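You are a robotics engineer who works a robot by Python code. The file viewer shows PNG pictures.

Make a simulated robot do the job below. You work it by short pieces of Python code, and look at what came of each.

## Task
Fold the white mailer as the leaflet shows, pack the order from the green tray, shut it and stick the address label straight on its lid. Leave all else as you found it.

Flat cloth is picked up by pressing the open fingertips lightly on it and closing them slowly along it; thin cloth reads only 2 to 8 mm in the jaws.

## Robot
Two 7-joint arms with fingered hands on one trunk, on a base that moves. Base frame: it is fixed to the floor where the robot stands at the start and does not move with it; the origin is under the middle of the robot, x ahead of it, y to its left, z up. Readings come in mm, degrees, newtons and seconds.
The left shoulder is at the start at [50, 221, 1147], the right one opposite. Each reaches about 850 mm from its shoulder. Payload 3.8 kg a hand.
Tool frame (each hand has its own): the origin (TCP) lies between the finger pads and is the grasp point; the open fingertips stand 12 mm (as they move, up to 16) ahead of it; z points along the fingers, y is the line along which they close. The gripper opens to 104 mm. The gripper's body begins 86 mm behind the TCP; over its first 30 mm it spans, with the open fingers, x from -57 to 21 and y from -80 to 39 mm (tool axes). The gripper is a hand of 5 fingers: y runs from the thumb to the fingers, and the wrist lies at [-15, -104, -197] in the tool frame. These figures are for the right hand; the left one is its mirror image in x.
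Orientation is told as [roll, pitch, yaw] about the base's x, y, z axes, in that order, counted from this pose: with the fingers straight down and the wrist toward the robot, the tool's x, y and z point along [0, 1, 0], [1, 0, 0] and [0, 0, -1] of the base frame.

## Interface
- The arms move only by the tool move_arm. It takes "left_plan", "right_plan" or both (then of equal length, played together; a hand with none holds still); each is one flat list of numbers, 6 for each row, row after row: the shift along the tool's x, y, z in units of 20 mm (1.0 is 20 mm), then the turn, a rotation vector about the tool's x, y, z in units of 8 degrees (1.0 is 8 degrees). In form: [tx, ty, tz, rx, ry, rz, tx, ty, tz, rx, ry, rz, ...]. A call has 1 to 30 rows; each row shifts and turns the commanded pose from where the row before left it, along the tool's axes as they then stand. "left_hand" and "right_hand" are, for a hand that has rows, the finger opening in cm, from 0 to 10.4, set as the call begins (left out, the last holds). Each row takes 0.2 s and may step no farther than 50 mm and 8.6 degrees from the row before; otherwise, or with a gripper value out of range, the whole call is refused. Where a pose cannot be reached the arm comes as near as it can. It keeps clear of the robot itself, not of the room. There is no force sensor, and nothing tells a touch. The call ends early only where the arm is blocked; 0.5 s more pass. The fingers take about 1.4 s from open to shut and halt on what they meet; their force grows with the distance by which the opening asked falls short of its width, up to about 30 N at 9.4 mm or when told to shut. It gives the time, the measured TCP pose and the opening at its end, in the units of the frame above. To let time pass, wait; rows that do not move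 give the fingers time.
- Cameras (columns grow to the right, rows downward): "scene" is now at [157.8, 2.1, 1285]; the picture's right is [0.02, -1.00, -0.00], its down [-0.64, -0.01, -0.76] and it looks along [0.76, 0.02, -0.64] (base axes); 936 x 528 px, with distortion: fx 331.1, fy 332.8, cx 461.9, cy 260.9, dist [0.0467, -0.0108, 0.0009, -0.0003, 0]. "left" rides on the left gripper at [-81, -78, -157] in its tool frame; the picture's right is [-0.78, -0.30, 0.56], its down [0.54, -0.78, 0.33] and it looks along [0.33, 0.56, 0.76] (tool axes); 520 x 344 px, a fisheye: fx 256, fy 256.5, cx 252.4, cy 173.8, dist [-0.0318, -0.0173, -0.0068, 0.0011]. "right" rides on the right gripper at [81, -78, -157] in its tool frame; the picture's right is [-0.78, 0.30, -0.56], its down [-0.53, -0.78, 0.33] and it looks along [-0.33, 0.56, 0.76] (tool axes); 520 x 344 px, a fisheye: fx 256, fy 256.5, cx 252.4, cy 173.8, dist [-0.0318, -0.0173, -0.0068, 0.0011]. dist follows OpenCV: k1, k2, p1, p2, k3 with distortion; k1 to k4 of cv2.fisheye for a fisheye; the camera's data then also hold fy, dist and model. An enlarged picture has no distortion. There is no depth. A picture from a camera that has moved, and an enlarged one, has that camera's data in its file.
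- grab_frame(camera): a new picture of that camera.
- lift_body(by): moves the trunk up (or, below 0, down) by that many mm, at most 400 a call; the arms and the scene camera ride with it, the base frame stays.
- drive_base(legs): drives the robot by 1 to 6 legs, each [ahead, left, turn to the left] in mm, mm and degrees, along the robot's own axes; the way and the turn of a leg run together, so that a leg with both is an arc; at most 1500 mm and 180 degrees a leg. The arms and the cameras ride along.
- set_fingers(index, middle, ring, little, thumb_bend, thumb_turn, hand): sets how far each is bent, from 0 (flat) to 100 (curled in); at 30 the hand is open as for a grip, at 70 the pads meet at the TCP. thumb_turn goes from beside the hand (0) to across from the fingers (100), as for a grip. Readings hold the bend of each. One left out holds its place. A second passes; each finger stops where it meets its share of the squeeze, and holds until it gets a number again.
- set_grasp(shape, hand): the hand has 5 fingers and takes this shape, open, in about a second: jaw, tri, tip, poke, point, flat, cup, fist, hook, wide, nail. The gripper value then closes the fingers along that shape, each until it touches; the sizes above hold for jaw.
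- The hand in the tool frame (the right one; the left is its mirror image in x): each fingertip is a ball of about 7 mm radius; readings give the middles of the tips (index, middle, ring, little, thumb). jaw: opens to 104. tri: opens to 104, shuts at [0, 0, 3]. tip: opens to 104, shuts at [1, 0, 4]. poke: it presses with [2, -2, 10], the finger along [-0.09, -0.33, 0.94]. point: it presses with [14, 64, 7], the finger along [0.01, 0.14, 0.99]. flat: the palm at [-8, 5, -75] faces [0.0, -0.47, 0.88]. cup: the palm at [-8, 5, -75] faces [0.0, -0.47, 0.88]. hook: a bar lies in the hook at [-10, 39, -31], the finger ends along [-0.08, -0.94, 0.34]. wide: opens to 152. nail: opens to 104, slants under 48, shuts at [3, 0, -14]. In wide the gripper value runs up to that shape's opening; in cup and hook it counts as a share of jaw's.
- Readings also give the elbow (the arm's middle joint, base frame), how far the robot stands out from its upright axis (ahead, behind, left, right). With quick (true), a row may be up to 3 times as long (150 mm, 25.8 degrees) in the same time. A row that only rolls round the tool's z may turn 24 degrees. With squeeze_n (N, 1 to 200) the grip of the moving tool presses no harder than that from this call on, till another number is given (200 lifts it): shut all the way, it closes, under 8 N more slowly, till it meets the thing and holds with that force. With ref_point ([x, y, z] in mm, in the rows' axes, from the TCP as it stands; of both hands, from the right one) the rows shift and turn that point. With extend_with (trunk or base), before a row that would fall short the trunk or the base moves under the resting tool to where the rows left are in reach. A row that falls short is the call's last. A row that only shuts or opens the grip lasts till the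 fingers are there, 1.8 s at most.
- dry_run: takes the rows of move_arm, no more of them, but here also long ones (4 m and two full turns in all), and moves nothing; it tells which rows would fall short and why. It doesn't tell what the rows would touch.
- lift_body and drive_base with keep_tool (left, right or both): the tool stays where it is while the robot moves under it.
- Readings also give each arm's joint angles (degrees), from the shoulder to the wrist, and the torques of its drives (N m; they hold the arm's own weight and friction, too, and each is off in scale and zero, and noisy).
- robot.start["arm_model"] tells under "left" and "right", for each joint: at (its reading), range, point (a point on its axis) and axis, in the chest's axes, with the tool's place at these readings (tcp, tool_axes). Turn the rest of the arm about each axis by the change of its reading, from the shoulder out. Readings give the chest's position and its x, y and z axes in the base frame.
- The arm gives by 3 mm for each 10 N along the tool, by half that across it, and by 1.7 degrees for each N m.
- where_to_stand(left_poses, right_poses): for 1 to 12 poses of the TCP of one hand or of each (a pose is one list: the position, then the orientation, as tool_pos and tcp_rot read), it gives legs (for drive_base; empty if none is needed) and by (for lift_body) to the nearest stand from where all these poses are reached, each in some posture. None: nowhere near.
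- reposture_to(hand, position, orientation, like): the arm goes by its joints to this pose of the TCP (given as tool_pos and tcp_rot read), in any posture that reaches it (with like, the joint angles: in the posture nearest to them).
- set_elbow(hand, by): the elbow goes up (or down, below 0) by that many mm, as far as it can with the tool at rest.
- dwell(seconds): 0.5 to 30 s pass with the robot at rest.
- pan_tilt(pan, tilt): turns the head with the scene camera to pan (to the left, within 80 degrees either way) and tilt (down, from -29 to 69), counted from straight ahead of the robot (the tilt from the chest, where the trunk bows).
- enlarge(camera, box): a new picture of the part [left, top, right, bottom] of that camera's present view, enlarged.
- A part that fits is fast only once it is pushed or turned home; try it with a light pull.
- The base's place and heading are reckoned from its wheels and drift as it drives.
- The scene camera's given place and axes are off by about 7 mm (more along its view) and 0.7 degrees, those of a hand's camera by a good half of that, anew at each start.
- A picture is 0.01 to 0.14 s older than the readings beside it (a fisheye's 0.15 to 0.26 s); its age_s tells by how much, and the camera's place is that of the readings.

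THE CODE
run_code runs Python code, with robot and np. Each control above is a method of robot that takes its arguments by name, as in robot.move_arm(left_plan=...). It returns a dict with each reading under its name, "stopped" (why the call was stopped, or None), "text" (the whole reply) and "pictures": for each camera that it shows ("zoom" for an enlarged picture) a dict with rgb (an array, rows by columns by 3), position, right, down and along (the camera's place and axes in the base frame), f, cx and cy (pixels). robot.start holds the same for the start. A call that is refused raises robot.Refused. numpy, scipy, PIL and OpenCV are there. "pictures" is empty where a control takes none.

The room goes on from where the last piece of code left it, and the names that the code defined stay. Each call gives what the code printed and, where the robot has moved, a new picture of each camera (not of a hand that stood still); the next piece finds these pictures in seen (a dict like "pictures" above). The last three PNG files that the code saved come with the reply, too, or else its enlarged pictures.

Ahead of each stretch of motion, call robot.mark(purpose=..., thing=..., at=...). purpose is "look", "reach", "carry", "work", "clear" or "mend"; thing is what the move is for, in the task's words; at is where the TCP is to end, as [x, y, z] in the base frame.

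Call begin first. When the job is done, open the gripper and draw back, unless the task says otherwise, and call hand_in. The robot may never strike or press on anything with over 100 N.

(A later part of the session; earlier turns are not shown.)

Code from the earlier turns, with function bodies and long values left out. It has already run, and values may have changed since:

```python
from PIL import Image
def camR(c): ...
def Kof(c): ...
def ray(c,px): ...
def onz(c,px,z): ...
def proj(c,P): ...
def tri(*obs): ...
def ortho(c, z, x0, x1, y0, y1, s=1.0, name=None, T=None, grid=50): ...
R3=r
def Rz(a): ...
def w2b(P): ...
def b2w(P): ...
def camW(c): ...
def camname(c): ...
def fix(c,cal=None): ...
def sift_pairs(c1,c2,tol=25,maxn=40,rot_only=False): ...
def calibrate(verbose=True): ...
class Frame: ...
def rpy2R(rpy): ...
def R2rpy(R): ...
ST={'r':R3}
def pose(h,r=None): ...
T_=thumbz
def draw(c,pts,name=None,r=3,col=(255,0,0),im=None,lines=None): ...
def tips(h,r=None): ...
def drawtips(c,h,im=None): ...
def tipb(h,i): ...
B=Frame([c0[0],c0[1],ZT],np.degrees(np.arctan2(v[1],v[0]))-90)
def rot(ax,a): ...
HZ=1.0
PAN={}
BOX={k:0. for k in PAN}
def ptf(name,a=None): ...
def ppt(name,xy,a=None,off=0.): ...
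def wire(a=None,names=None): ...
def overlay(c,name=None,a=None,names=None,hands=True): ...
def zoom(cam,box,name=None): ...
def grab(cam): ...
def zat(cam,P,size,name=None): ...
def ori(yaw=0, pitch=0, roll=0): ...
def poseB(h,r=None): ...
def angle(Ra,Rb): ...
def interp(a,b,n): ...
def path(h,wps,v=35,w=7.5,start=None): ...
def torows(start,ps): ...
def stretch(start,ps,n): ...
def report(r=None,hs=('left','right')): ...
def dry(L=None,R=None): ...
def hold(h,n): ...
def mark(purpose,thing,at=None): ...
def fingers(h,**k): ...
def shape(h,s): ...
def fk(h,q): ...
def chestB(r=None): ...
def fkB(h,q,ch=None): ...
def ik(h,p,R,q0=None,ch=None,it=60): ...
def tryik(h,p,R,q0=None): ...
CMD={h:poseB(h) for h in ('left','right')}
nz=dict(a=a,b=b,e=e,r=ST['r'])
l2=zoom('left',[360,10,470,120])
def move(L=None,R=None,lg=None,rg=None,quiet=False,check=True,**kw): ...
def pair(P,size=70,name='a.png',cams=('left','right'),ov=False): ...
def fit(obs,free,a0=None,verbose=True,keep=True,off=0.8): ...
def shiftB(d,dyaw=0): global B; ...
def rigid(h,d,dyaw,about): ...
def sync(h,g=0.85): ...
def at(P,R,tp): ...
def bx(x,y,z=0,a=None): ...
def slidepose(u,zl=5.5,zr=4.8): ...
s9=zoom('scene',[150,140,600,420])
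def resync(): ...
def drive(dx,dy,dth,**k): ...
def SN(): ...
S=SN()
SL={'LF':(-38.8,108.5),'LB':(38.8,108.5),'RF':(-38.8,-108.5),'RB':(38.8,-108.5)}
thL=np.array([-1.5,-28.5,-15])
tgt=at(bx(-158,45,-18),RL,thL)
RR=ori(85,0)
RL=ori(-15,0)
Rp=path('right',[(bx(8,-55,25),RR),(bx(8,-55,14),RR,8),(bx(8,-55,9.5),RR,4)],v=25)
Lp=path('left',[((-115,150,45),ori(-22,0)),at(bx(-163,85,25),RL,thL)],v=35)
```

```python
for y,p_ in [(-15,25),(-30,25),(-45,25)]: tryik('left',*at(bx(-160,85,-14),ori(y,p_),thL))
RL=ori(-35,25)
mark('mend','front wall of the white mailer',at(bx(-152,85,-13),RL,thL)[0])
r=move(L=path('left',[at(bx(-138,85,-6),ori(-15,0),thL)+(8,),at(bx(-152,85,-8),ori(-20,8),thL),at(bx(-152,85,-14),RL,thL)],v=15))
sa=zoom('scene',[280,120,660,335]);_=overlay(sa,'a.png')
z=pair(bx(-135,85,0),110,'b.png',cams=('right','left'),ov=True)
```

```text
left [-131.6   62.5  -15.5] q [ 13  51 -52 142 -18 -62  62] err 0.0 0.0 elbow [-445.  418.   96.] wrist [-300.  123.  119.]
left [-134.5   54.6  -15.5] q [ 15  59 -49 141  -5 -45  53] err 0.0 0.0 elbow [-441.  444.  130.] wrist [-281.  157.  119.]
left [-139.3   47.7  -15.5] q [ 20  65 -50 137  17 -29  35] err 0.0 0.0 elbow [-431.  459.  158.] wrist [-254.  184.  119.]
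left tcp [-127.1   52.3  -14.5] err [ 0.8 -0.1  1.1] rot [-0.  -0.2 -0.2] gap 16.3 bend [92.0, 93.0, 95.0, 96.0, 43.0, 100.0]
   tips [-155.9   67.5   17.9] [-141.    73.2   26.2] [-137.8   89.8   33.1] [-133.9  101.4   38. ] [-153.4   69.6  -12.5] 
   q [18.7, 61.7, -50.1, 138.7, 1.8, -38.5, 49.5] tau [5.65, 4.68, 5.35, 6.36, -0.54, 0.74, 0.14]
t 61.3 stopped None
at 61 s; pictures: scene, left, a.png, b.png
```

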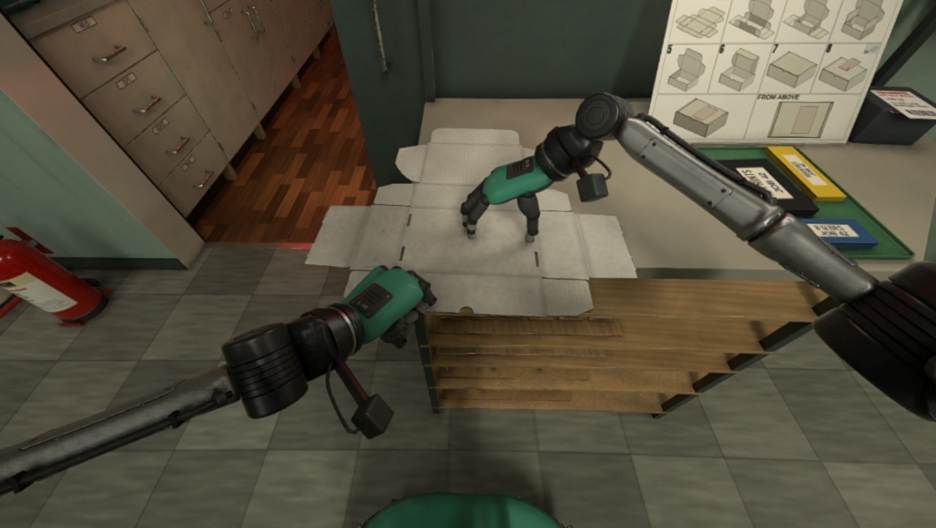

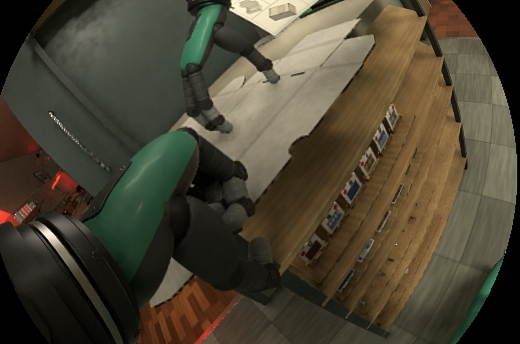

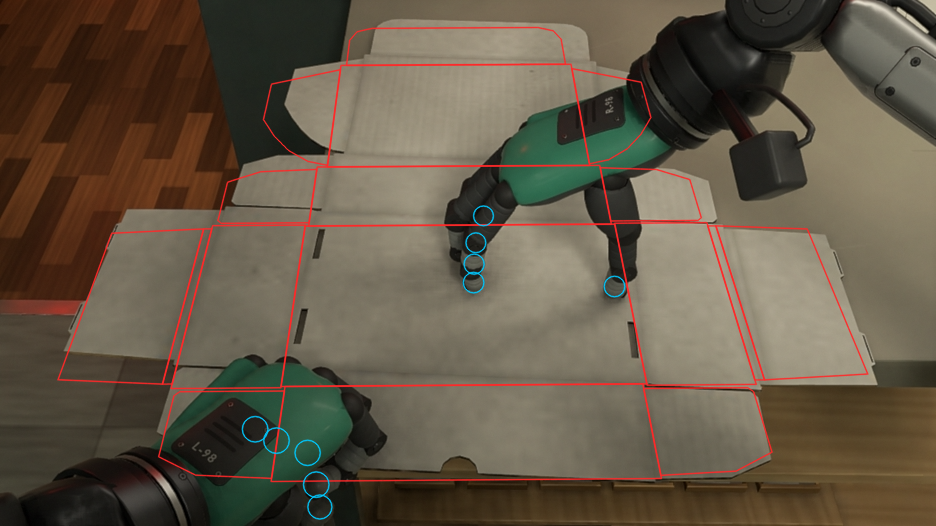

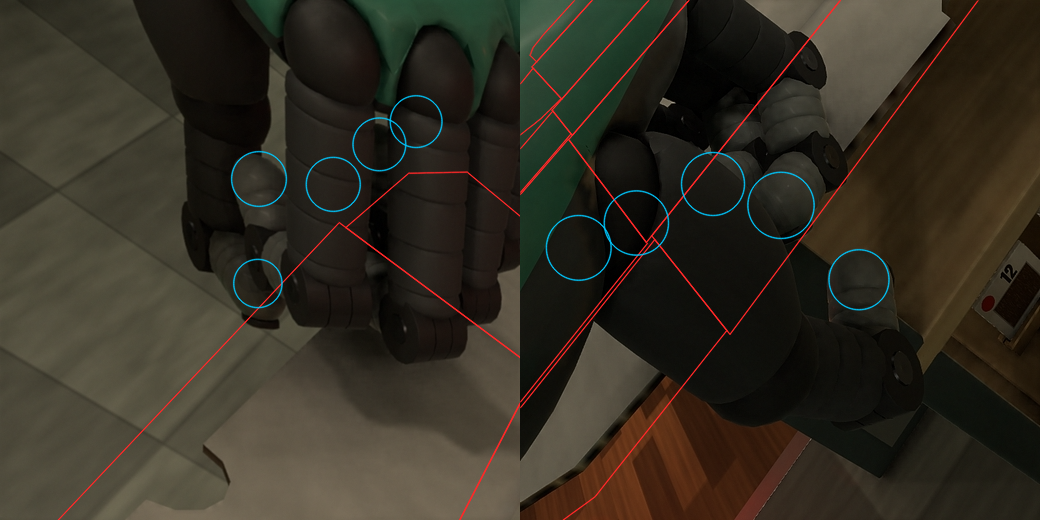

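```python
fit([(sa,(301,326),'base',SL['LF']),(sa,(319,244),'base',SL['LB']),(sa,(633,340),'base',SL['RF']),(sa,(876,382),'inR',(-67,-255.5)),(sa,(124,210),'inL',(67,255.5))],['x','y','yaw'])
fit([(sa,(440,470),'front',(-141,11)),(sa,(477,472),'front',(-141,-11)),(z[0],(203,445),'front',(-141,11))],['front'])
def intool(h,r,*obs):
    p,R=pose(h,r);P,e=tri(*[(fix(c),px) for c,px in obs]);q=(P-p)@R
    return (q*[-1,1,1] if h=='left' else q),e
for n_,o in {'thIP':[('se',(461,351)),('ra',(311,123))],'DIP':[('se',(266,146)),('rb',(112,183))],'PIP':[('se',(311,58)),('rb',(201,150))]}.items(): print('open R',n_,intool('right',R3,*[(T_[k],px) for k,px in o]))
for n_,o in {'thIP':[('sf',(348,327)),('lc',(246,176))],'DIP':[('sf',(694,141)),('ld',(392,178))],'PIP':[('sf',(615,36)),('ld',(305,139))]}.items(): print('open L',n_,intool('left',R3,*[(T_[k],px) for k,px in o]))
for n_,o in {'thIP':[(nz['a'],(172,284)),(nz['e'],(443,440)),(l2,(490,316))],'DIP':[(nz['b'],(185,213)),(nz['e'],(260,153))],'PIP':[(nz['b'],(326,41)),(nz['e'],(261,74))]}.items(): print('nail',n_,intool('right',nz['r'],*o))
print('curl PIP',intool('left',ST['r'],(z[1],(288,62)),(z[0],(297,297))),'DIP',intool('left',ST['r'],(z[1],(310,153)),(z[0],(257,240))),'thIP',intool('left',ST['r'],(z[1],(381,365)),(z[0],(192,232))))
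```

```text
{'x': 7.2, 'y': -13.8, 'yaw': -1.2} res [0.6 0.6 1.2 2.3 4.2]
{'front': -3.5} res [0.3 0.6 1.4]
open R thIP (array([  7.7, -51.2, -18.7]), [0.2, 0.2])
open R DIP (array([10.3, 57.3, -9.1]), [0.5, 0.5])
open R PIP (array([ 14.1,  44.9, -36.5]), [0.3, 0.3])
open L thIP (array([  9.6, -52. , -18.5]), [0.3, 0.3])
open L DIP (array([ 15.1,  52.4, -12.3]), [0.5, 0.5])
open L PIP (array([ 17. ,  44.2, -35.9]), [0.4, 0.4])
nail thIP (array([  6.2, -52.8, -20.1]), [0.7, 0.8, 0.1])
nail DIP (array([  8.6,  41.2, -21.1]), [0.1, 0.1])
nail PIP (array([  9.6,  54. , -41.6]), [0.4, 0.4])
curl PIP (array([ 15.2,  21.3, -29.9]), [0.6, 0.6]) DIP (array([ 12.4,  -4.4, -32.4]), [1.1, 1.1]) thIP (array([  7.2, -49.8, -20.1]), [0.3, 0.3])
at 61 s; pictures: none, as the robot has not moved
```

```python
def frontpt(th,r_=55,off=9.3,y=80):
    t=np.radians(th);return bx(-73.5-r_*np.cos(t)-off*np.sin(t),y,1+r_*np.sin(t)-off*np.cos(t))
mark('work','front wall of the white mailer',at(frontpt(110),RL,thL)[0])
Lp=path('left',[at(bx(-145,80,-16.5),RL,thL),at(bx(-128,80,-16),RL,thL)]+[at(frontpt(t),RL,thL) for t in range(0,61,10)],v=12)
r=move(L=Lp);report(hs=['right'])
BOX['front']=60
_=overlay(zoom('scene',[280,120,660,335]),'a.png')
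```

```text
left tcp [-72.9  52.5  41.2] err [ 0.1  1.3 -1.2] rot [-0.2 -0.2  0.1] gap 18.3 bend [92.0, 93.0, 95.0, 96.0, 41.0, 100.0]
   tips [-101.7   67.7   73.6] [-86.8  73.5  81.9] [-83.7  90.1  88.7] [-80.  101.7  93.6] [-101.7   69.6   40.5] 
   q [35.4, 59.5, -50.6, 135.5, 21.2, -43.3, 41.9] tau [11.63, 3.46, 8.21, 5.96, -1.0, 1.72, 0.21]
t 64.0 stopped None
right tcp [ 11.4 -63.5  17.4] err [1.4 0.8 7.9] rot [ 0.5 -0.3 -0.2] gap 79.7 bend [39.0, 39.0, 39.0, 42.0, 40.0, 99.0]
   tips [ 10.6 -15.6  13.4] [ 26.5 -17.6  13.5] [ 43.7 -17.5  17.5] [ 57.2 -22.5  30.6] [   6.9 -111.3   14.3] 
   q [64.2, 33.0, -55.5, 86.3, 85.6, -72.8, -43.4] tau [9.56, 1.09, 2.79, 2.9, -0.02, -0.72, -0.24]
t 64.0 stopped None
at 64 s; pictures: scene, right, left, a.png
```

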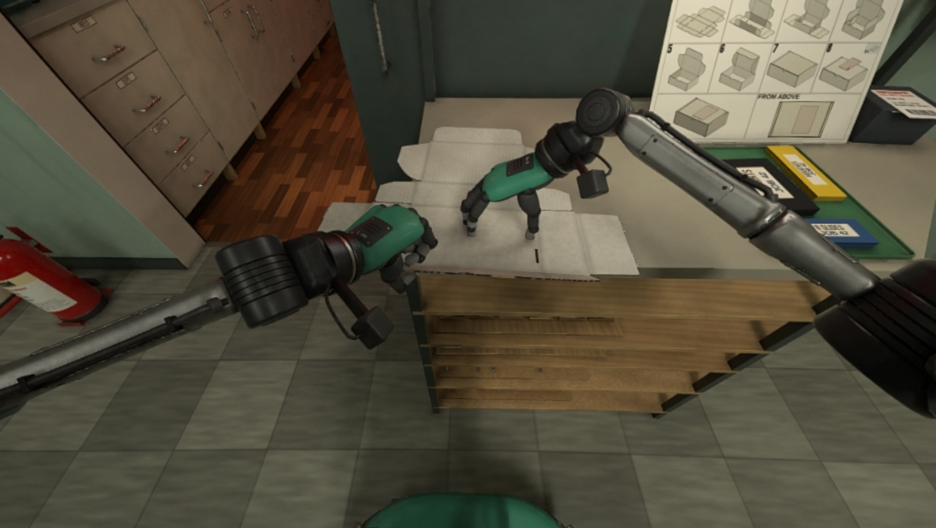

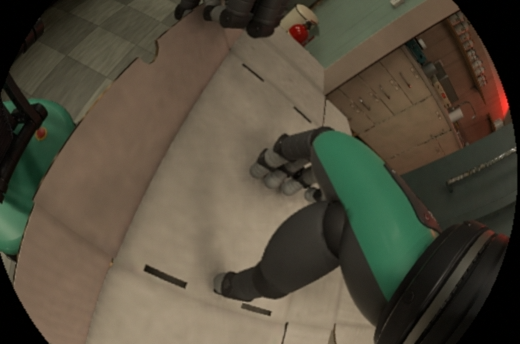

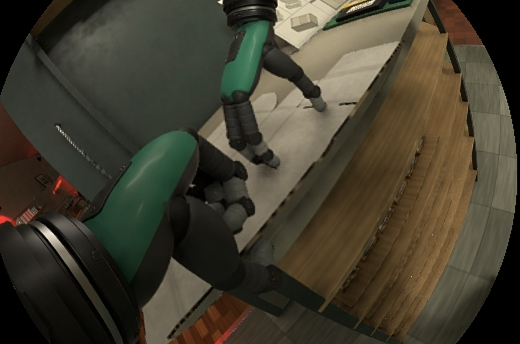

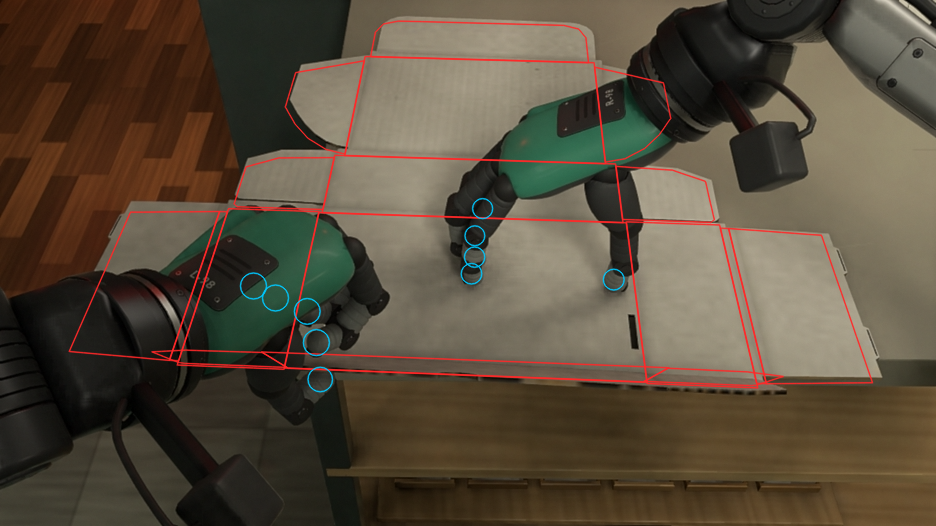

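```python
FREE={'left':[([61.0,57.4,-13.3,118.8,64.0,-108.7,32.9],[10.82,4.42,5.74,1.62,-0.49,0.67,0.08]),([61.0,57.4,-13.3,118.8,64.0,-108.7,32.9],[10.73,4.5,5.42,1.51,-0.52,0.6,0.07]),([60.8,57.4,-13.2,118.9,63.9,-108.6,32.9],[10.61,4.64,5.84,1.31,-0.48,0.64,0.09]),
([58.2,48.3,-32.1,118.0,60.9,-89.5,22.2],[12.47,3.51,6.57,2.67,-0.43,0.58,0.08]),([57.9,39.1,-40.5,88.2,60.0,-70.5,-3.6],[14.49,2.25,6.7,4.99,-0.1,0.79,0.12]),([57.9,39.0,-40.5,88.2,60.0,-70.5,-3.6],[15.11,2.95,7.02,4.93,-0.02,0.7,0.08]),
([27.5,72.6,-24.6,105.0,82.4,-54.1,-15.5],[9.71,8.97,8.15,3.1,0.11,0.65,0.08]),([37.9,67.4,-26.6,120.3,72.1,-67.2,5.5],[9.6,6.78,7.37,2.36,-0.01,0.76,0.04]),([37.9,67.4,-26.5,120.2,72.2,-67.2,5.4],[9.68,6.54,7.41,2.52,-0.13,0.66,0.06]),
([34.4,43.5,-49.5,139.2,22.8,-89.2,50.2],[8.95,1.38,5.07,5.29,-0.71,0.31,0.07]),([18.7,61.7,-50.1,138.7,1.8,-38.5,49.5],[5.65,4.68,5.35,6.36,-0.54,0.74,0.14])],
'right':[([75.2,56.8,-40.4,127.6,-116.0,102.8,-125.7],[12.04,1.35,6.86,0.59,-0.66,-0.38,-0.01]),([75.2,56.8,-40.4,127.6,-116.0,102.8,-125.7],[11.69,1.66,6.91,0.65,-0.65,-0.32,-0.03]),([50.6,67.8,-44.3,142.4,42.8,-59.0,45.1],[9.76,2.85,7.11,1.72,-0.63,0.78,-0.07]),
([48.1,67.5,-47.9,143.8,35.8,-57.9,48.3],[8.99,2.91,6.55,2.61,-0.63,0.84,-0.07]),([49.7,51.9,-58.3,134.8,36.0,-77.5,49.0],[9.83,2.24,6.92,4.29,-0.67,0.77,-0.01]),([46.4,53.4,-59.9,135.2,32.1,-74.6,49.8],[9.28,2.1,6.13,4.8,-0.63,0.72,-0.02]),
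([51.7,48.2,-61.5,137.6,39.0,-76.8,42.0],[10.2,1.51,6.46,4.1,-0.41,0.74,-0.06]),([67.2,41.6,-50.4,77.8,63.9,-64.5,-1.0],[16.53,2.15,7.54,4.34,-0.09,1.02,0.0]),([67.1,41.7,-50.5,78.1,63.7,-64.4,-0.8],[16.69,1.77,7.72,3.88,-0.1,0.89,-0.13]),
([66.6,36.8,-56.1,102.6,68.7,-70.7,-1.4],[14.37,0.6,7.84,3.75,-0.07,0.99,0.02]),([66.5,36.9,-56.1,102.7,68.6,-70.7,-1.3],[15.3,-0.22,7.71,3.74,-0.05,1.04,-0.03])]}
SIG=np.array([.45,.4,.3,.3,.06,.07,.04])
def greg(h,q):
    p,R,pts,axs=fkB(h,q);g=np.array([0,0,9.81]);cols=[]
    def pm(P,n): return [np.dot(axs[i],np.cross((P-pts[i])/1000,g)) if i<n else 0 for i in range(7)]
    cols=[pm(pts[3],3),pm(pts[5],4),pm(p+R@[0,-30,-90],7)]
    cols+=[[np.dot(axs[i],np.cross(R[:,k]*0.05,g)) for i in range(7)] for k in range(3)]
    return np.c_[np.array(cols).T,np.diag(SIG)]
GP={}
def gfit():
    for h in FREE:
        A=np.vstack([greg(h,q)/SIG[:,None] for q,t in FREE[h]]);b=np.concatenate([np.array(t)/SIG for q,t in FREE[h]])
        Pr=np.diag([.2,.2,.2,2,2,2]+[0.5]*7);x=np.linalg.lstsq(np.vstack([A,Pr]),np.r_[b,np.zeros(13)],rcond=None)[0];GP[h]=x
        print(h,np.round(x,2).tolist(),np.round((A@x-b).reshape(-1,7).std(0),1))
gfit()
def force(h,tp=(0,0,0),r=None):
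    r=r or ST['r'];q=r[h+'_joint angles'];p,R,pts,axs=fkB(h,q);J=np.cross(axs,(p+R@np.array(tp,float)-pts)/1000)
    d=np.array(r[h+'_joint torques'])-greg(h,q)@GP[h]
    return np.linalg.lstsq(J/SIG[:,None],d/SIG,rcond=None)[0]  # force that the hand exerts, frame B
def logfree(*hs):
    for h in hs: FREE[h].append((ST['r'][h+'_joint angles'],ST['r'][h+'_joint torques']))
print('left',force('left',thL),'right',force('right',(0,10,4)))
rz=zoom('right',[20,10,270,300],'a.png')
```

```text
left [2.5, 1.04, 1.0, 0.17, 0.13, -0.06, -0.04, -0.19, -0.09, 2.75, -1.92, -1.2, 1.08] [0.7 0.8 0.5 0.7 0.9 1.  0.6]
right [2.27, 1.29, 0.78, -0.28, 0.48, -0.3, 1.78, -0.89, 0.88, 2.43, -0.38, 2.28, -0.61] [0.8 0.9 0.7 0.8 1.  0.8 1. ]
left [ 2.3 -1.8  5.2] right [ -3.1  -0.7 -10.9]
at 64 s; pictures: a.png
```

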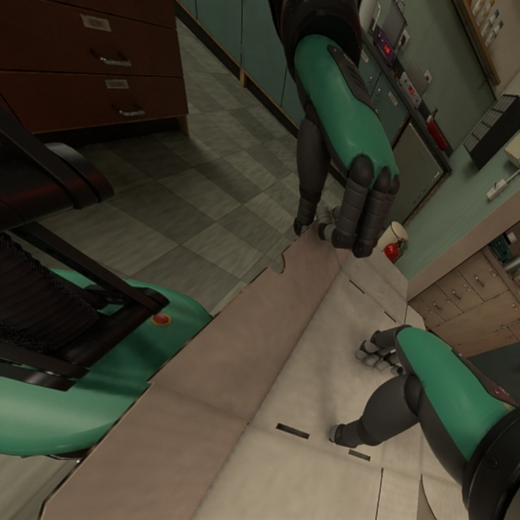

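```python
def F(h,tp=(0,0,0)): print(h,'force',force(h,tp))
r=move(R=path('right',[(CMD['right'][0]+[0,0,-11],None,4)]));F('right',(0,10,4));F('left',thL)
r=move(L=path('left',[at(frontpt(t,y=80-(t-60)*0.5),RL,thL) for t in range(69,106,9)],v=12));report(hs=['right']);F('right',(0,10,4));F('left',thL)
BOX['front']=105
sa=zoom('scene',[280,120,660,335]);_=overlay(sa,'a.png')
```

```text
right tcp [ 10.5 -61.5  12.1] err [ 0.5  2.9 13.6] rot [ 0.2 -0.7 -0.1] gap 81.6 bend [39.0, 40.0, 39.0, 42.0, 38.0, 99.0]
   tips [  8.8 -14.1   8.7] [ 25.5 -17.    9.4] [ 42.7 -15.4  12.2] [ 55.5 -19.9  26.6] [   5.8 -110.8    9. ] 
   q [63.7, 32.8, -55.6, 86.1, 85.2, -72.2, -43.9] tau [4.99, 1.86, -1.32, 0.24, -1.25, -1.27, -0.25]
t 65.1 stopped None
right force [ -1.4  -0.3 -22.3]
left force [1.4 0.2 4.3]
left tcp [-36.2  28.5  58.3] err [-3.5  0.6  3.3] rot [-0.  -0.5  0. ] gap 17.6 bend [92.0, 93.0, 95.0, 96.0, 42.0, 100.0]
   tips [-65.1  43.6  90.6] [-50.3  49.3  99. ] [-47.2  65.9 105.8] [-43.4  77.5 110.8] [-63.4  46.2  58.6] 
   q [43.1, 50.5, -52.3, 128.1, 26.2, -47.4, 37.0] tau [10.77, 1.74, 7.47, 4.16, -1.07, 1.17, 0.09]
t 66.5 stopped None
right tcp [  9.9 -63.4  12.7] err [-0.1  0.9 14.2] rot [ 0.5 -0.9 -0.1] gap 79.8 bend [39.0, 40.0, 39.0, 41.0, 39.0, 99.0]
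   tips [  8.3 -16.1   9.5] [ 25.1 -17.2   9.5] [ 42.1 -17.4  13.2] [ 54.9 -21.9  27.6] [   6.2 -111.4    9.4] 
   q [63.6, 32.9, -55.5, 86.2, 85.3, -72.1, -44.1] tau [5.04, 0.7, -1.36, 0.63, -0.94, -1.22, -0.14]
t 66.5 stopped None
right force [ -2.2   1.  -21.9]
left force [ 4.9 -2.2 -0.4]
at 67 s; pictures: scene, right, left, a.png
```

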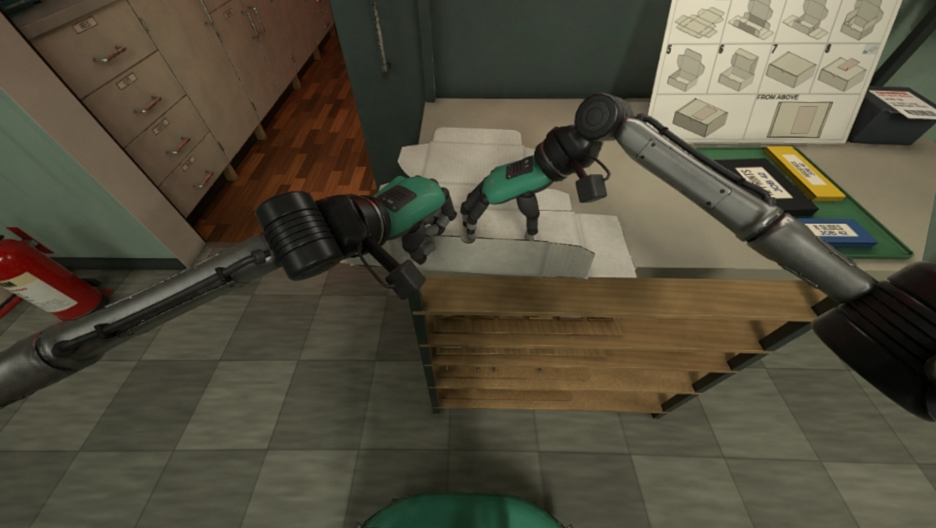

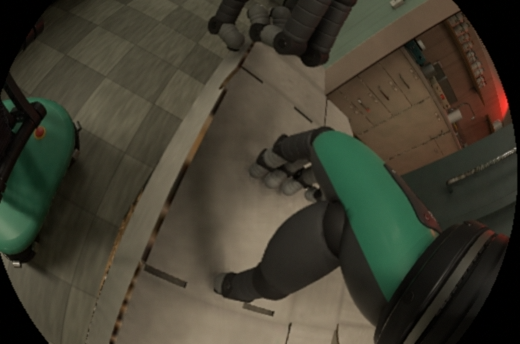

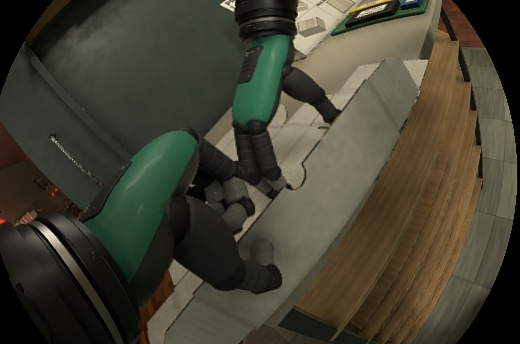

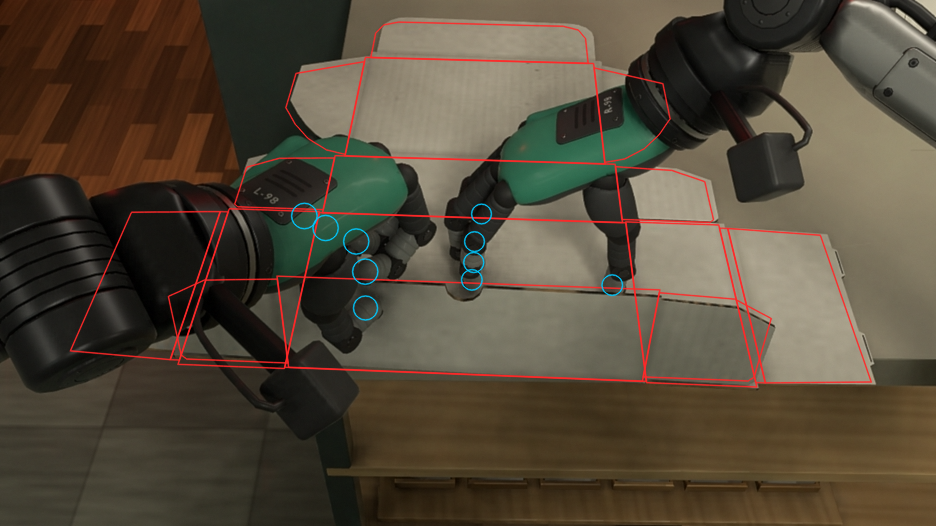

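```python
fit([(sa,(657,294),'front',(-141,-112)),(sa,(772,324),'earFR',(-124,-180)),(sa,(445,287),'front',(-141,11)),(sa,(483,288),'front',(-141,-11))],['front','earFR'])
r=move(L=path('left',[at(frontpt(t,y=65),RL,thL) for t in (90,75,60)],v=16));F('left',thL)
sa=zoom('scene',[280,120,660,335]);_=overlay(sa,'a.png')
```

```text
{'front': 100.0, 'earFR': -1.6} res [2.1 0.7 1.4 1.3]
left tcp [-73.   38.7  42. ] err [ 0.3  2.4 -0.4] rot [ 0.  -0.3 -0. ] gap 16.6 bend [92.0, 93.0, 95.0, 96.0, 43.0, 100.0]
   tips [-101.8   53.8   74.4] [-86.9  59.5  82.8] [-83.8  76.1  89.6] [-80.   87.7  94.6] [-99.9  56.1  43.9] 
   q [35.9, 55.7, -51.2, 134.8, 20.2, -46.2, 41.1] tau [9.21, 2.91, 5.85, 4.75, -0.69, 0.68, 0.09]
t 68.5 stopped None
left force [ 1.  -0.3 -0.9]
at 69 s; pictures: scene, left, a.png
```

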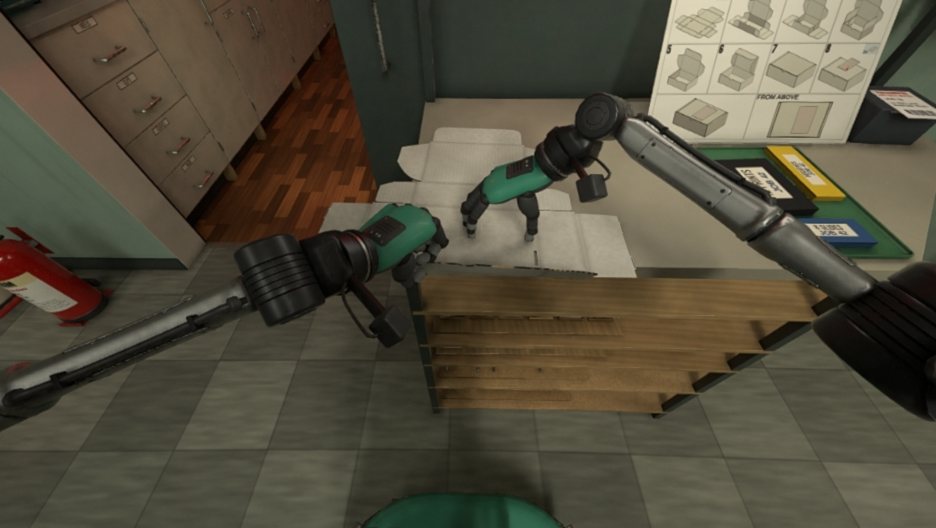

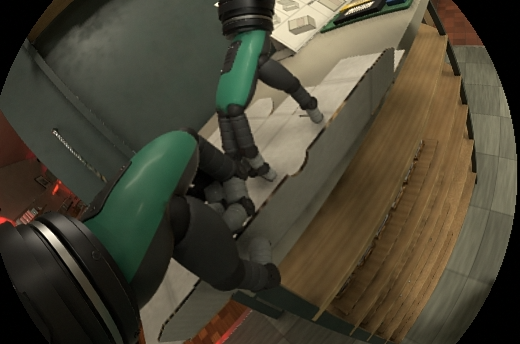

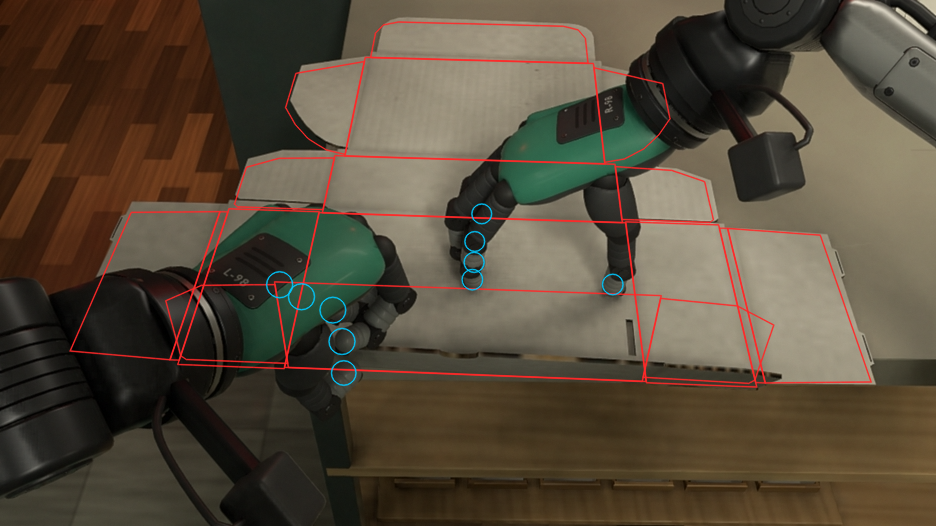

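```python
fit([(sa,(781,376),'earFR',(-124,-180)),(sa,(441,351),'front',(-141,11)),(sa,(479,353),'front',(-141,-11))],['front'],off=0)
z=pair(B.frm(tips('left'))[4],90,'b.png',cams=('right','left'),ov=True)
```

```text
{'front': 62.7} res [1.1 1.3 2.2]
at 69 s; pictures: b.png
```

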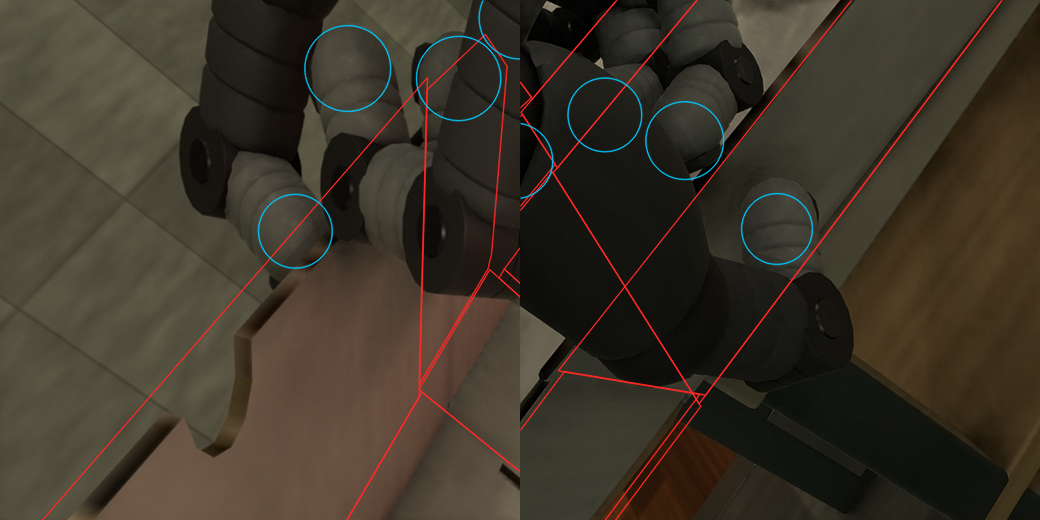

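```python
gr=grab('right')
fit([(sa,(781,376),'earFR',(-124,-180)),(sa,(441,351),'front',(-141,11)),(sa,(479,353),'front',(-141,-11)),(z[0],(238,335),'front',(-141,11)),(z[0],(175,418),'front',(-141,-11)),
 (gr,(166,275),'base',SL['RF']),(gr,(257,307),'base',SL['RB']),(gr,(253,73),'base',SL['LF']),(gr,(302,112),'base',SL['LB']),(sa,(131,202),'inL',(67,255.5)),(sa,(875,382),'inR',(-67,-255.5))],['front','x','y','yaw'],off=0.5)
_=overlay(gr,'b.png')
RL2=ori(-25,35)
mark('work','front wall of the white mailer',at(frontpt(132,y=72),RL2,thL)[0])
ths=[72,85,98,110,120,127,132]
Rs=[ori(-35+10*u,25+10*u) for u in np.linspace(0.15,1,len(ths))]
r=move(L=path('left',[at(frontpt(t,y=72),R_,thL) for t,R_ in zip(ths,Rs)],v=14));F('left',thL)
BOX['front']=127
sa=zoom('scene',[280,120,660,335]);_=overlay(sa,'a.png')
```

```text
{'front': 60.4, 'x': 11.2, 'y': -13.0, 'yaw': -2.0} res [2.3 1.3 0.7 0.9 1.8 1.3 1.9 2.3 1.7 2.6 4.1]
left tcp [-2.  50.4 55.2] err [-1.7  2.   3. ] rot [-0.2 -0.2  0.1] gap 16.9 bend [92.0, 93.0, 95.0, 96.0, 42.0, 100.0]
   tips [-37.7  62.4  81.5] [-25.5  71.4  91.2] [-26.3  88.8  96.6] [-25.3 101.2 100.9] [-32.7  61.   50.8] 
   q [32.0, 47.3, -46.5, 125.8, 3.1, -42.7, 49.5] tau [11.47, 2.72, 7.43, 4.38, -1.25, 0.58, -0.06]
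t 70.6 stopped None
left force [ 5.6  0.2 -0.4]
at 71 s; pictures: scene, left, b.png, a.png
```

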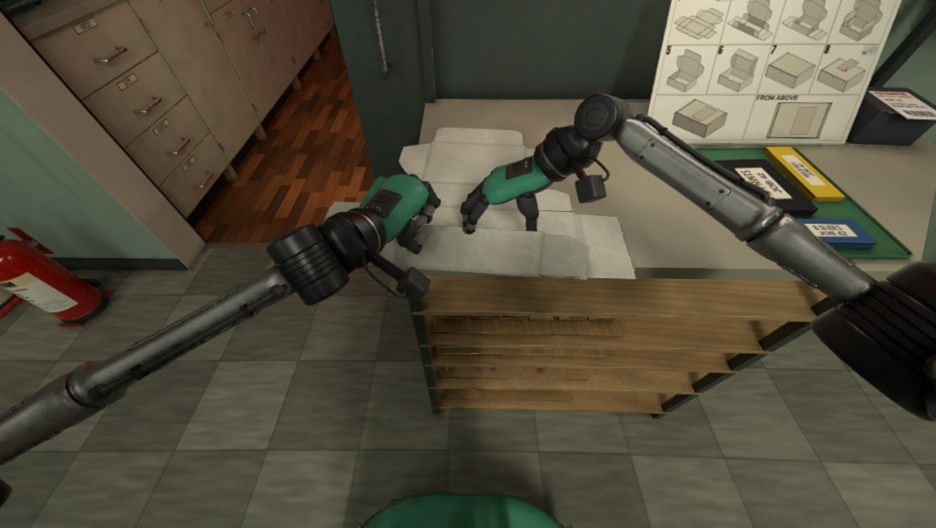

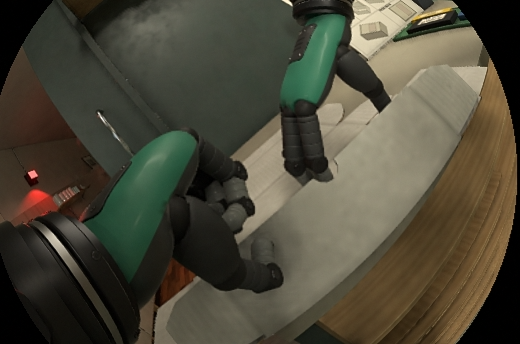

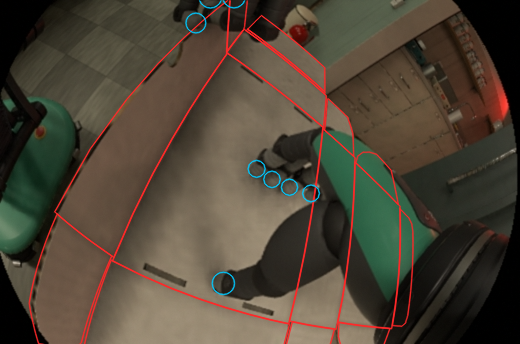

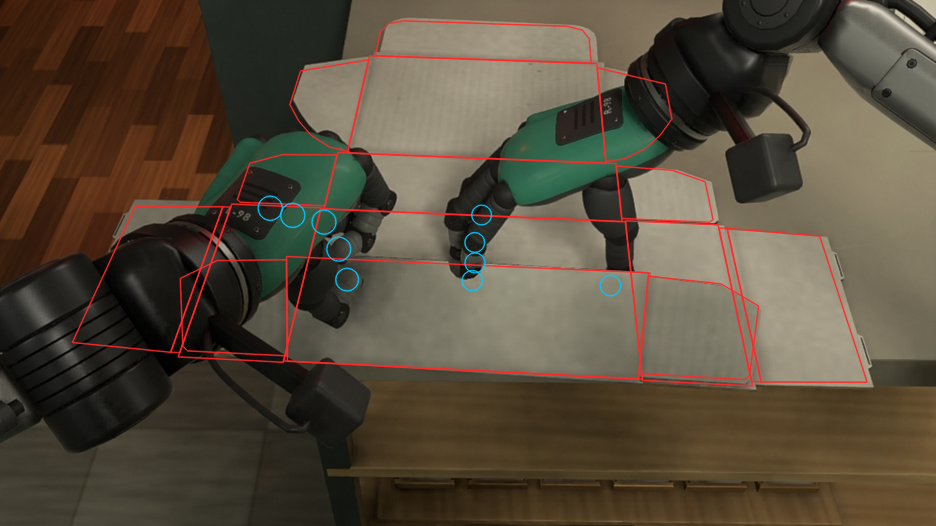

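```python
za=zat('left',ppt('front',(-141,0)),120);zb=zat('right',ppt('front',(-141,-20)),160)
Image.fromarray(np.hstack([overlay(za),overlay(zb)])).save('b.png');sa0=sa
mark('clear','front wall of the white mailer',at(frontpt(62,y=85,r_=62),RL,thL)[0])
r=move(L=path('left',[at(frontpt(115,y=72),RL2,thL),at(frontpt(95,y=72),RL2,thL),at(frontpt(70,y=80,r_=60),ori(-35,30),thL)],v=18));F('left',thL)
BOX['front']=88
sa=zoom('scene',[280,120,660,335]);_=overlay(sa,'a.png')
zc=zat('left',ppt('front',(-141,0)),120);zd=zat('right',ppt('front',(-141,-20)),160)
Image.fromarray(np.hstack([overlay(zc),overlay(zd)])).save('c.png')
```

```text
left tcp [-61.4  54.4  56.5] err [0.1 1.  1. ] rot [ 0.2 -0.5  0.2] gap 16.1 bend [92.0, 93.0, 95.0, 96.0, 43.0, 100.0]
   tips [-92.6  70.8  85.9] [-78.4  77.   95.1] [-75.8  93.9 101.3] [-72.4 105.8 106. ] [-86.8  71.8  55.3] 
   q [32.6, 59.6, -47.7, 134.7, 17.3, -38.3, 43.4] tau [8.96, 4.32, 5.82, 4.77, -0.46, 0.84, 0.05]
t 72.0 stopped None
left force [ 0.1 -0.5 -0.7]
at 72 s; pictures: scene, left, b.png, a.png, c.png
```

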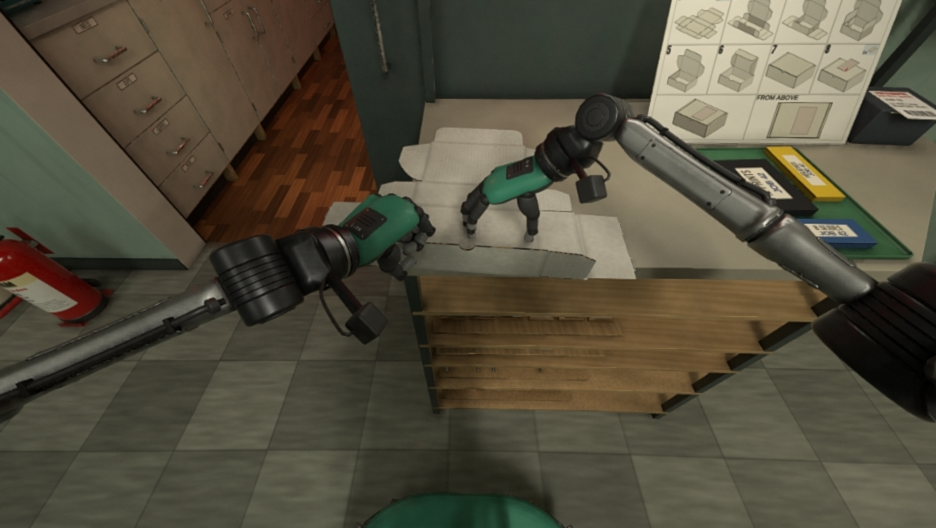

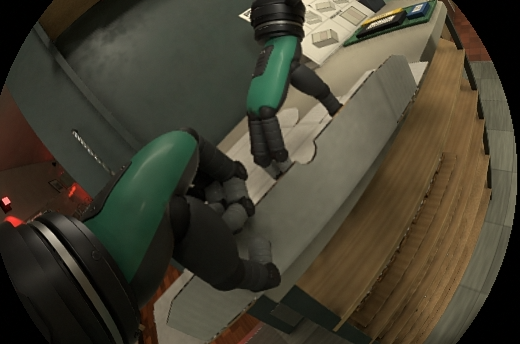

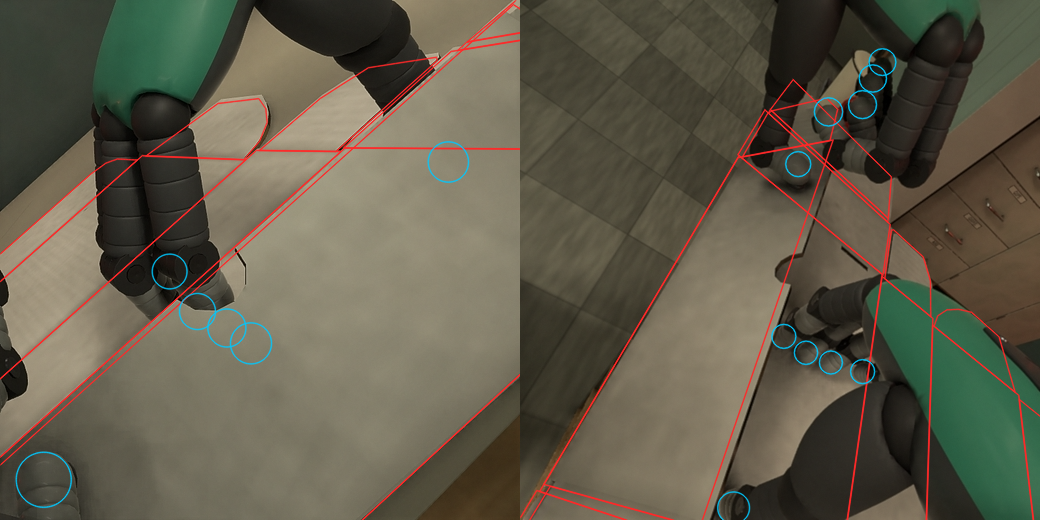

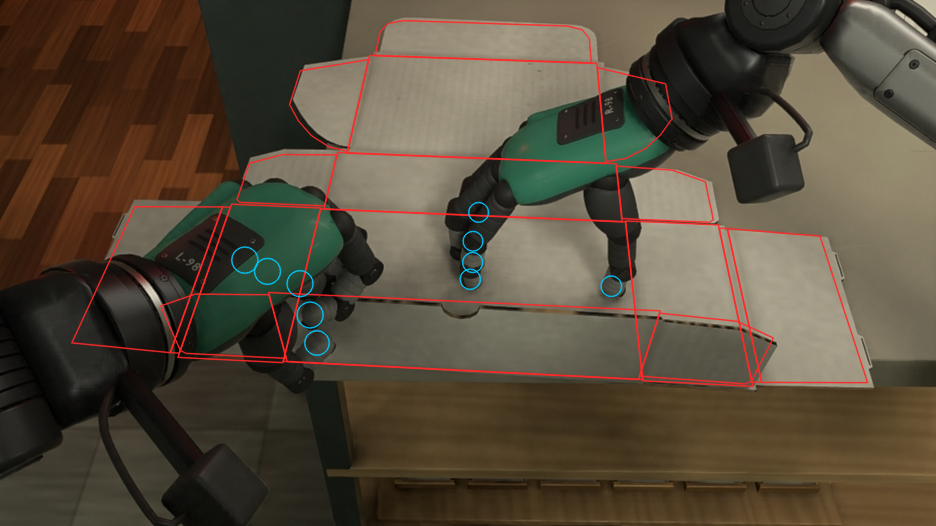

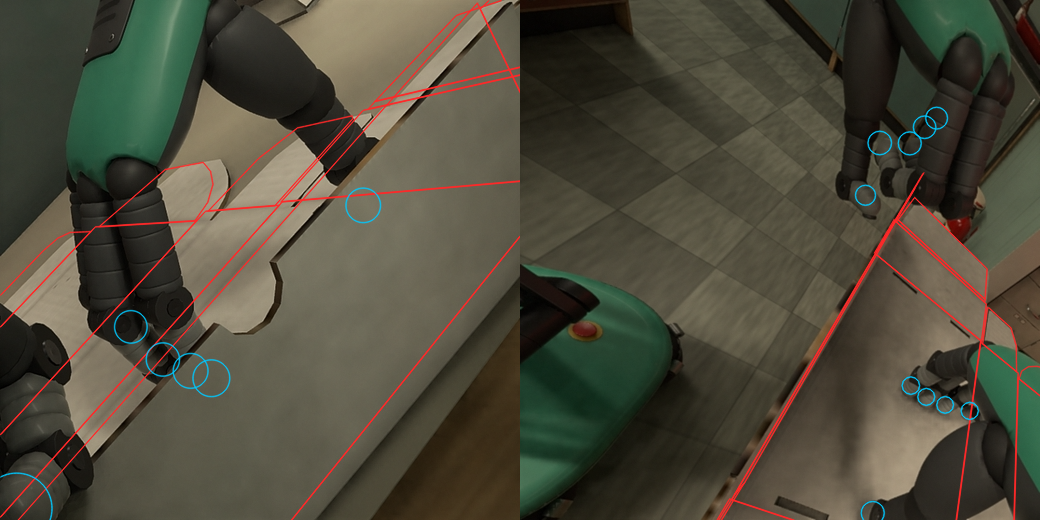

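```python
logfree('left');gfit()
MCP=np.array([[10,17,-86],[-10,19,-86],[-28,15,-88],[-44,9,-92.]]);FL=np.array([[57,25,15.5],[59,26,16],[56,25,15.5],[47,21,14.5]])
def fchain(i,tip):
    m=MCP[i];L=FL[i];best=None
    d=np.array([tip[1]-m[1],tip[2]-m[2]]);D=np.linalg.norm(d)
    fs=np.radians(np.arange(0,112,1.));v=L[0]+L[1]*np.exp(-1j*fs)+L[2]*np.exp(-1.42j*fs)
    k=np.argmin(np.abs(np.abs(v)-D));a=np.arctan2(d[0],d[1])-np.angle(v[k]);f=fs[k]
    pip=m+[0,L[0]*np.sin(a),L[0]*np.cos(a)];dip=pip+[0,L[1]*np.sin(a-f),L[1]*np.cos(a-f)]
    pip[0]=m[0]+0.55*(tip[0]-m[0]);dip[0]=m[0]+0.85*(tip[0]-m[0]);return [m,pip,dip,np.array(tip,float)]
def tchain(tip):
    tip=np.array(tip,float);cmc=np.array([0,-35,-112.]);d=tip-cmc;D=np.linalg.norm(d);u=d/D
    out=np.array([0.15,-1,0.]);out-=u*(out@u);out/=np.linalg.norm(out)
    L=[58,36,23];fs=np.radians(np.arange(0,90,1.));v=L[0]+L[1]*np.exp(-0.45j*fs)+L[2]*np.exp(-1.45j*fs)
    k=np.argmin(np.abs(np.abs(v)-D));a=-np.angle(v[k]);f=fs[k]
    m=cmc+L[0]*(np.cos(a)*u+np.sin(a)*out);ip=m+L[1]*(np.cos(a-0.45*f)*u+np.sin(a-0.45*f)*out);return [cmc,m,ip,tip]
def caps_tool(h,tp=None):
    tp=np.array(ST['r'][h+'_fingertips'] if tp is None else tp,float);s=np.array([-1,1,1.]) if h=='left' else np.ones(3);tp=tp*s;C=[]
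    for i,n_ in enumerate(('index','middle','ring','little')):
        c=fchain(i,tp[i]);C+=[(n_+'1',c[0],c[1],9.5),(n_+'2',c[1],c[2],8.5),(n_+'3',c[2],c[3],7.2)]
        C+=[('palm',MCP[i],np.array([-15+0.45*(MCP[i][0]+17),-45,-128.]),14)]
    c=tchain(tp[4]);C+=[('thumb1',c[0],c[1],16),('thumb2',c[1],c[2],10.5),('thumb3',c[2],c[3],8)]
    C+=[('flange',np.array([-15,-72,-156.]),np.array([-15,-104,-197.]),42),('cam',np.array([84,-84,-165.]),np.array([85,-86,-168.]),27),('stalk',np.array([84,-86,-168.]),np.array([20,-85,-172.]),12)]
    return [(n_,a*s,b*s,r_) for n_,a,b,r_ in C]
def spheres(h,ps,tp=None,ct=None):
    p,R=ps;P=[];Rr=[];N=[]
    for n_,a,b,r_ in (ct or caps_tool(h,tp)):
        k=max(2,int(np.linalg.norm(b-a)/5)+1)
        P.append(np.linspace(a,b,k));Rr+=[r_]*k;N+=[n_]*k
    return np.vstack(P)@R.T+p,np.array(Rr),np.array(N)
def pdist(name,P,a=None):
    R,t=ptf(name,a);Q=(P-t)@R;poly=np.array(PAN[name][3],float);A=poly;Bp=np.roll(poly,-1,0);d=Bp-A
    w=Q[:,None,:2]-A;u=np.clip((w*d).sum(2)/(d*d).sum(1),0,1);e=np.linalg.norm(w-u[...,None]*d,axis=2).min(1)
    cr=d[:,0]*w[...,1]-d[:,1]*w[...,0];ins=(cr>=0).all(1)|(cr<=0).all(1);e[ins]=0
    return np.hypot(e,Q[:,2]-HZ)-1
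TAB=dict(x0=-50,y1=100)
def tdist(P):
    d=np.c_[TAB['x0']-P[:,0],P[:,1]-TAB['y1'],P[:,2]];return np.linalg.norm(np.maximum(d,0),axis=1)+np.minimum(d.max(1),0)
def clear(h,ps,tp=None,a=None,lim=10,other=None,ct=None,pr=True):
    P,Rr,N=spheres(h,ps,tp,ct);out={}
    for k in list(PAN)+['table']:
        d=(tdist(P) if k=='table' else pdist(k,P,a))-Rr
        for n_ in set(N[d<lim]): out[(k,n_)]=d[N==n_].min()
    if other is not None:
        d=np.linalg.norm(P[:,None]-other[0],axis=2)-Rr[:,None]-other[1];i,j=np.unravel_index(d.argmin(),d.shape)
        if d[i,j]<lim+20: out[('other '+other[2][j],N[i])]=d[i,j]
    s=', '.join('%s/%s %.0f'%(k[0],k[1],v) for k,v in sorted(out.items(),key=lambda kv:kv[1])[:9])
    if pr: print('  ',h,s)
    return out
def drawhand(c,h,im=None,ps=None,tp=None,raw=False):
    cc=c if raw else B.cam(c);p,R=ps or poseB(h);im=c['rgb'].copy() if im is None else im
    for n_,a,b,r_ in caps_tool(h,tp):
        for q in (a,b):
            q=p+R@q;d=(q-cc['position'])@cc['along']
            if d>30: im=draw(cc,q,r=r_*cc['f']/d,im=im,col=(0,255,120))
    return im
sa=zoom('scene',[230,80,680,350]);Image.fromarray(drawhand(sa,'right',drawhand(sa,'left'))).save('a.png')
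zc=zat('left',ppt('front',(-141,0)),160);zd=zat('right',ppt('front',(-141,20)),160)
Image.fromarray(np.hstack([drawhand(zc,'right',overlay(zc,hands=False)),drawhand(zd,'left',overlay(zd,hands=False))])).save('c.png')
```

```text
left [2.5, 1.07, 0.94, 0.16, 0.18, -0.1, 0.23, -0.14, 0.01, 2.81, -1.81, -0.9, 1.03] [0.8 0.8 0.7 0.7 0.9 1.  0.6]
right [2.27, 1.29, 0.79, -0.28, 0.48, -0.3, 1.77, -0.87, 0.87, 2.47, -0.37, 2.29, -0.62] [0.8 0.9 0.7 0.8 1.  0.8 1. ]
at 72 s; pictures: a.png, c.png
```

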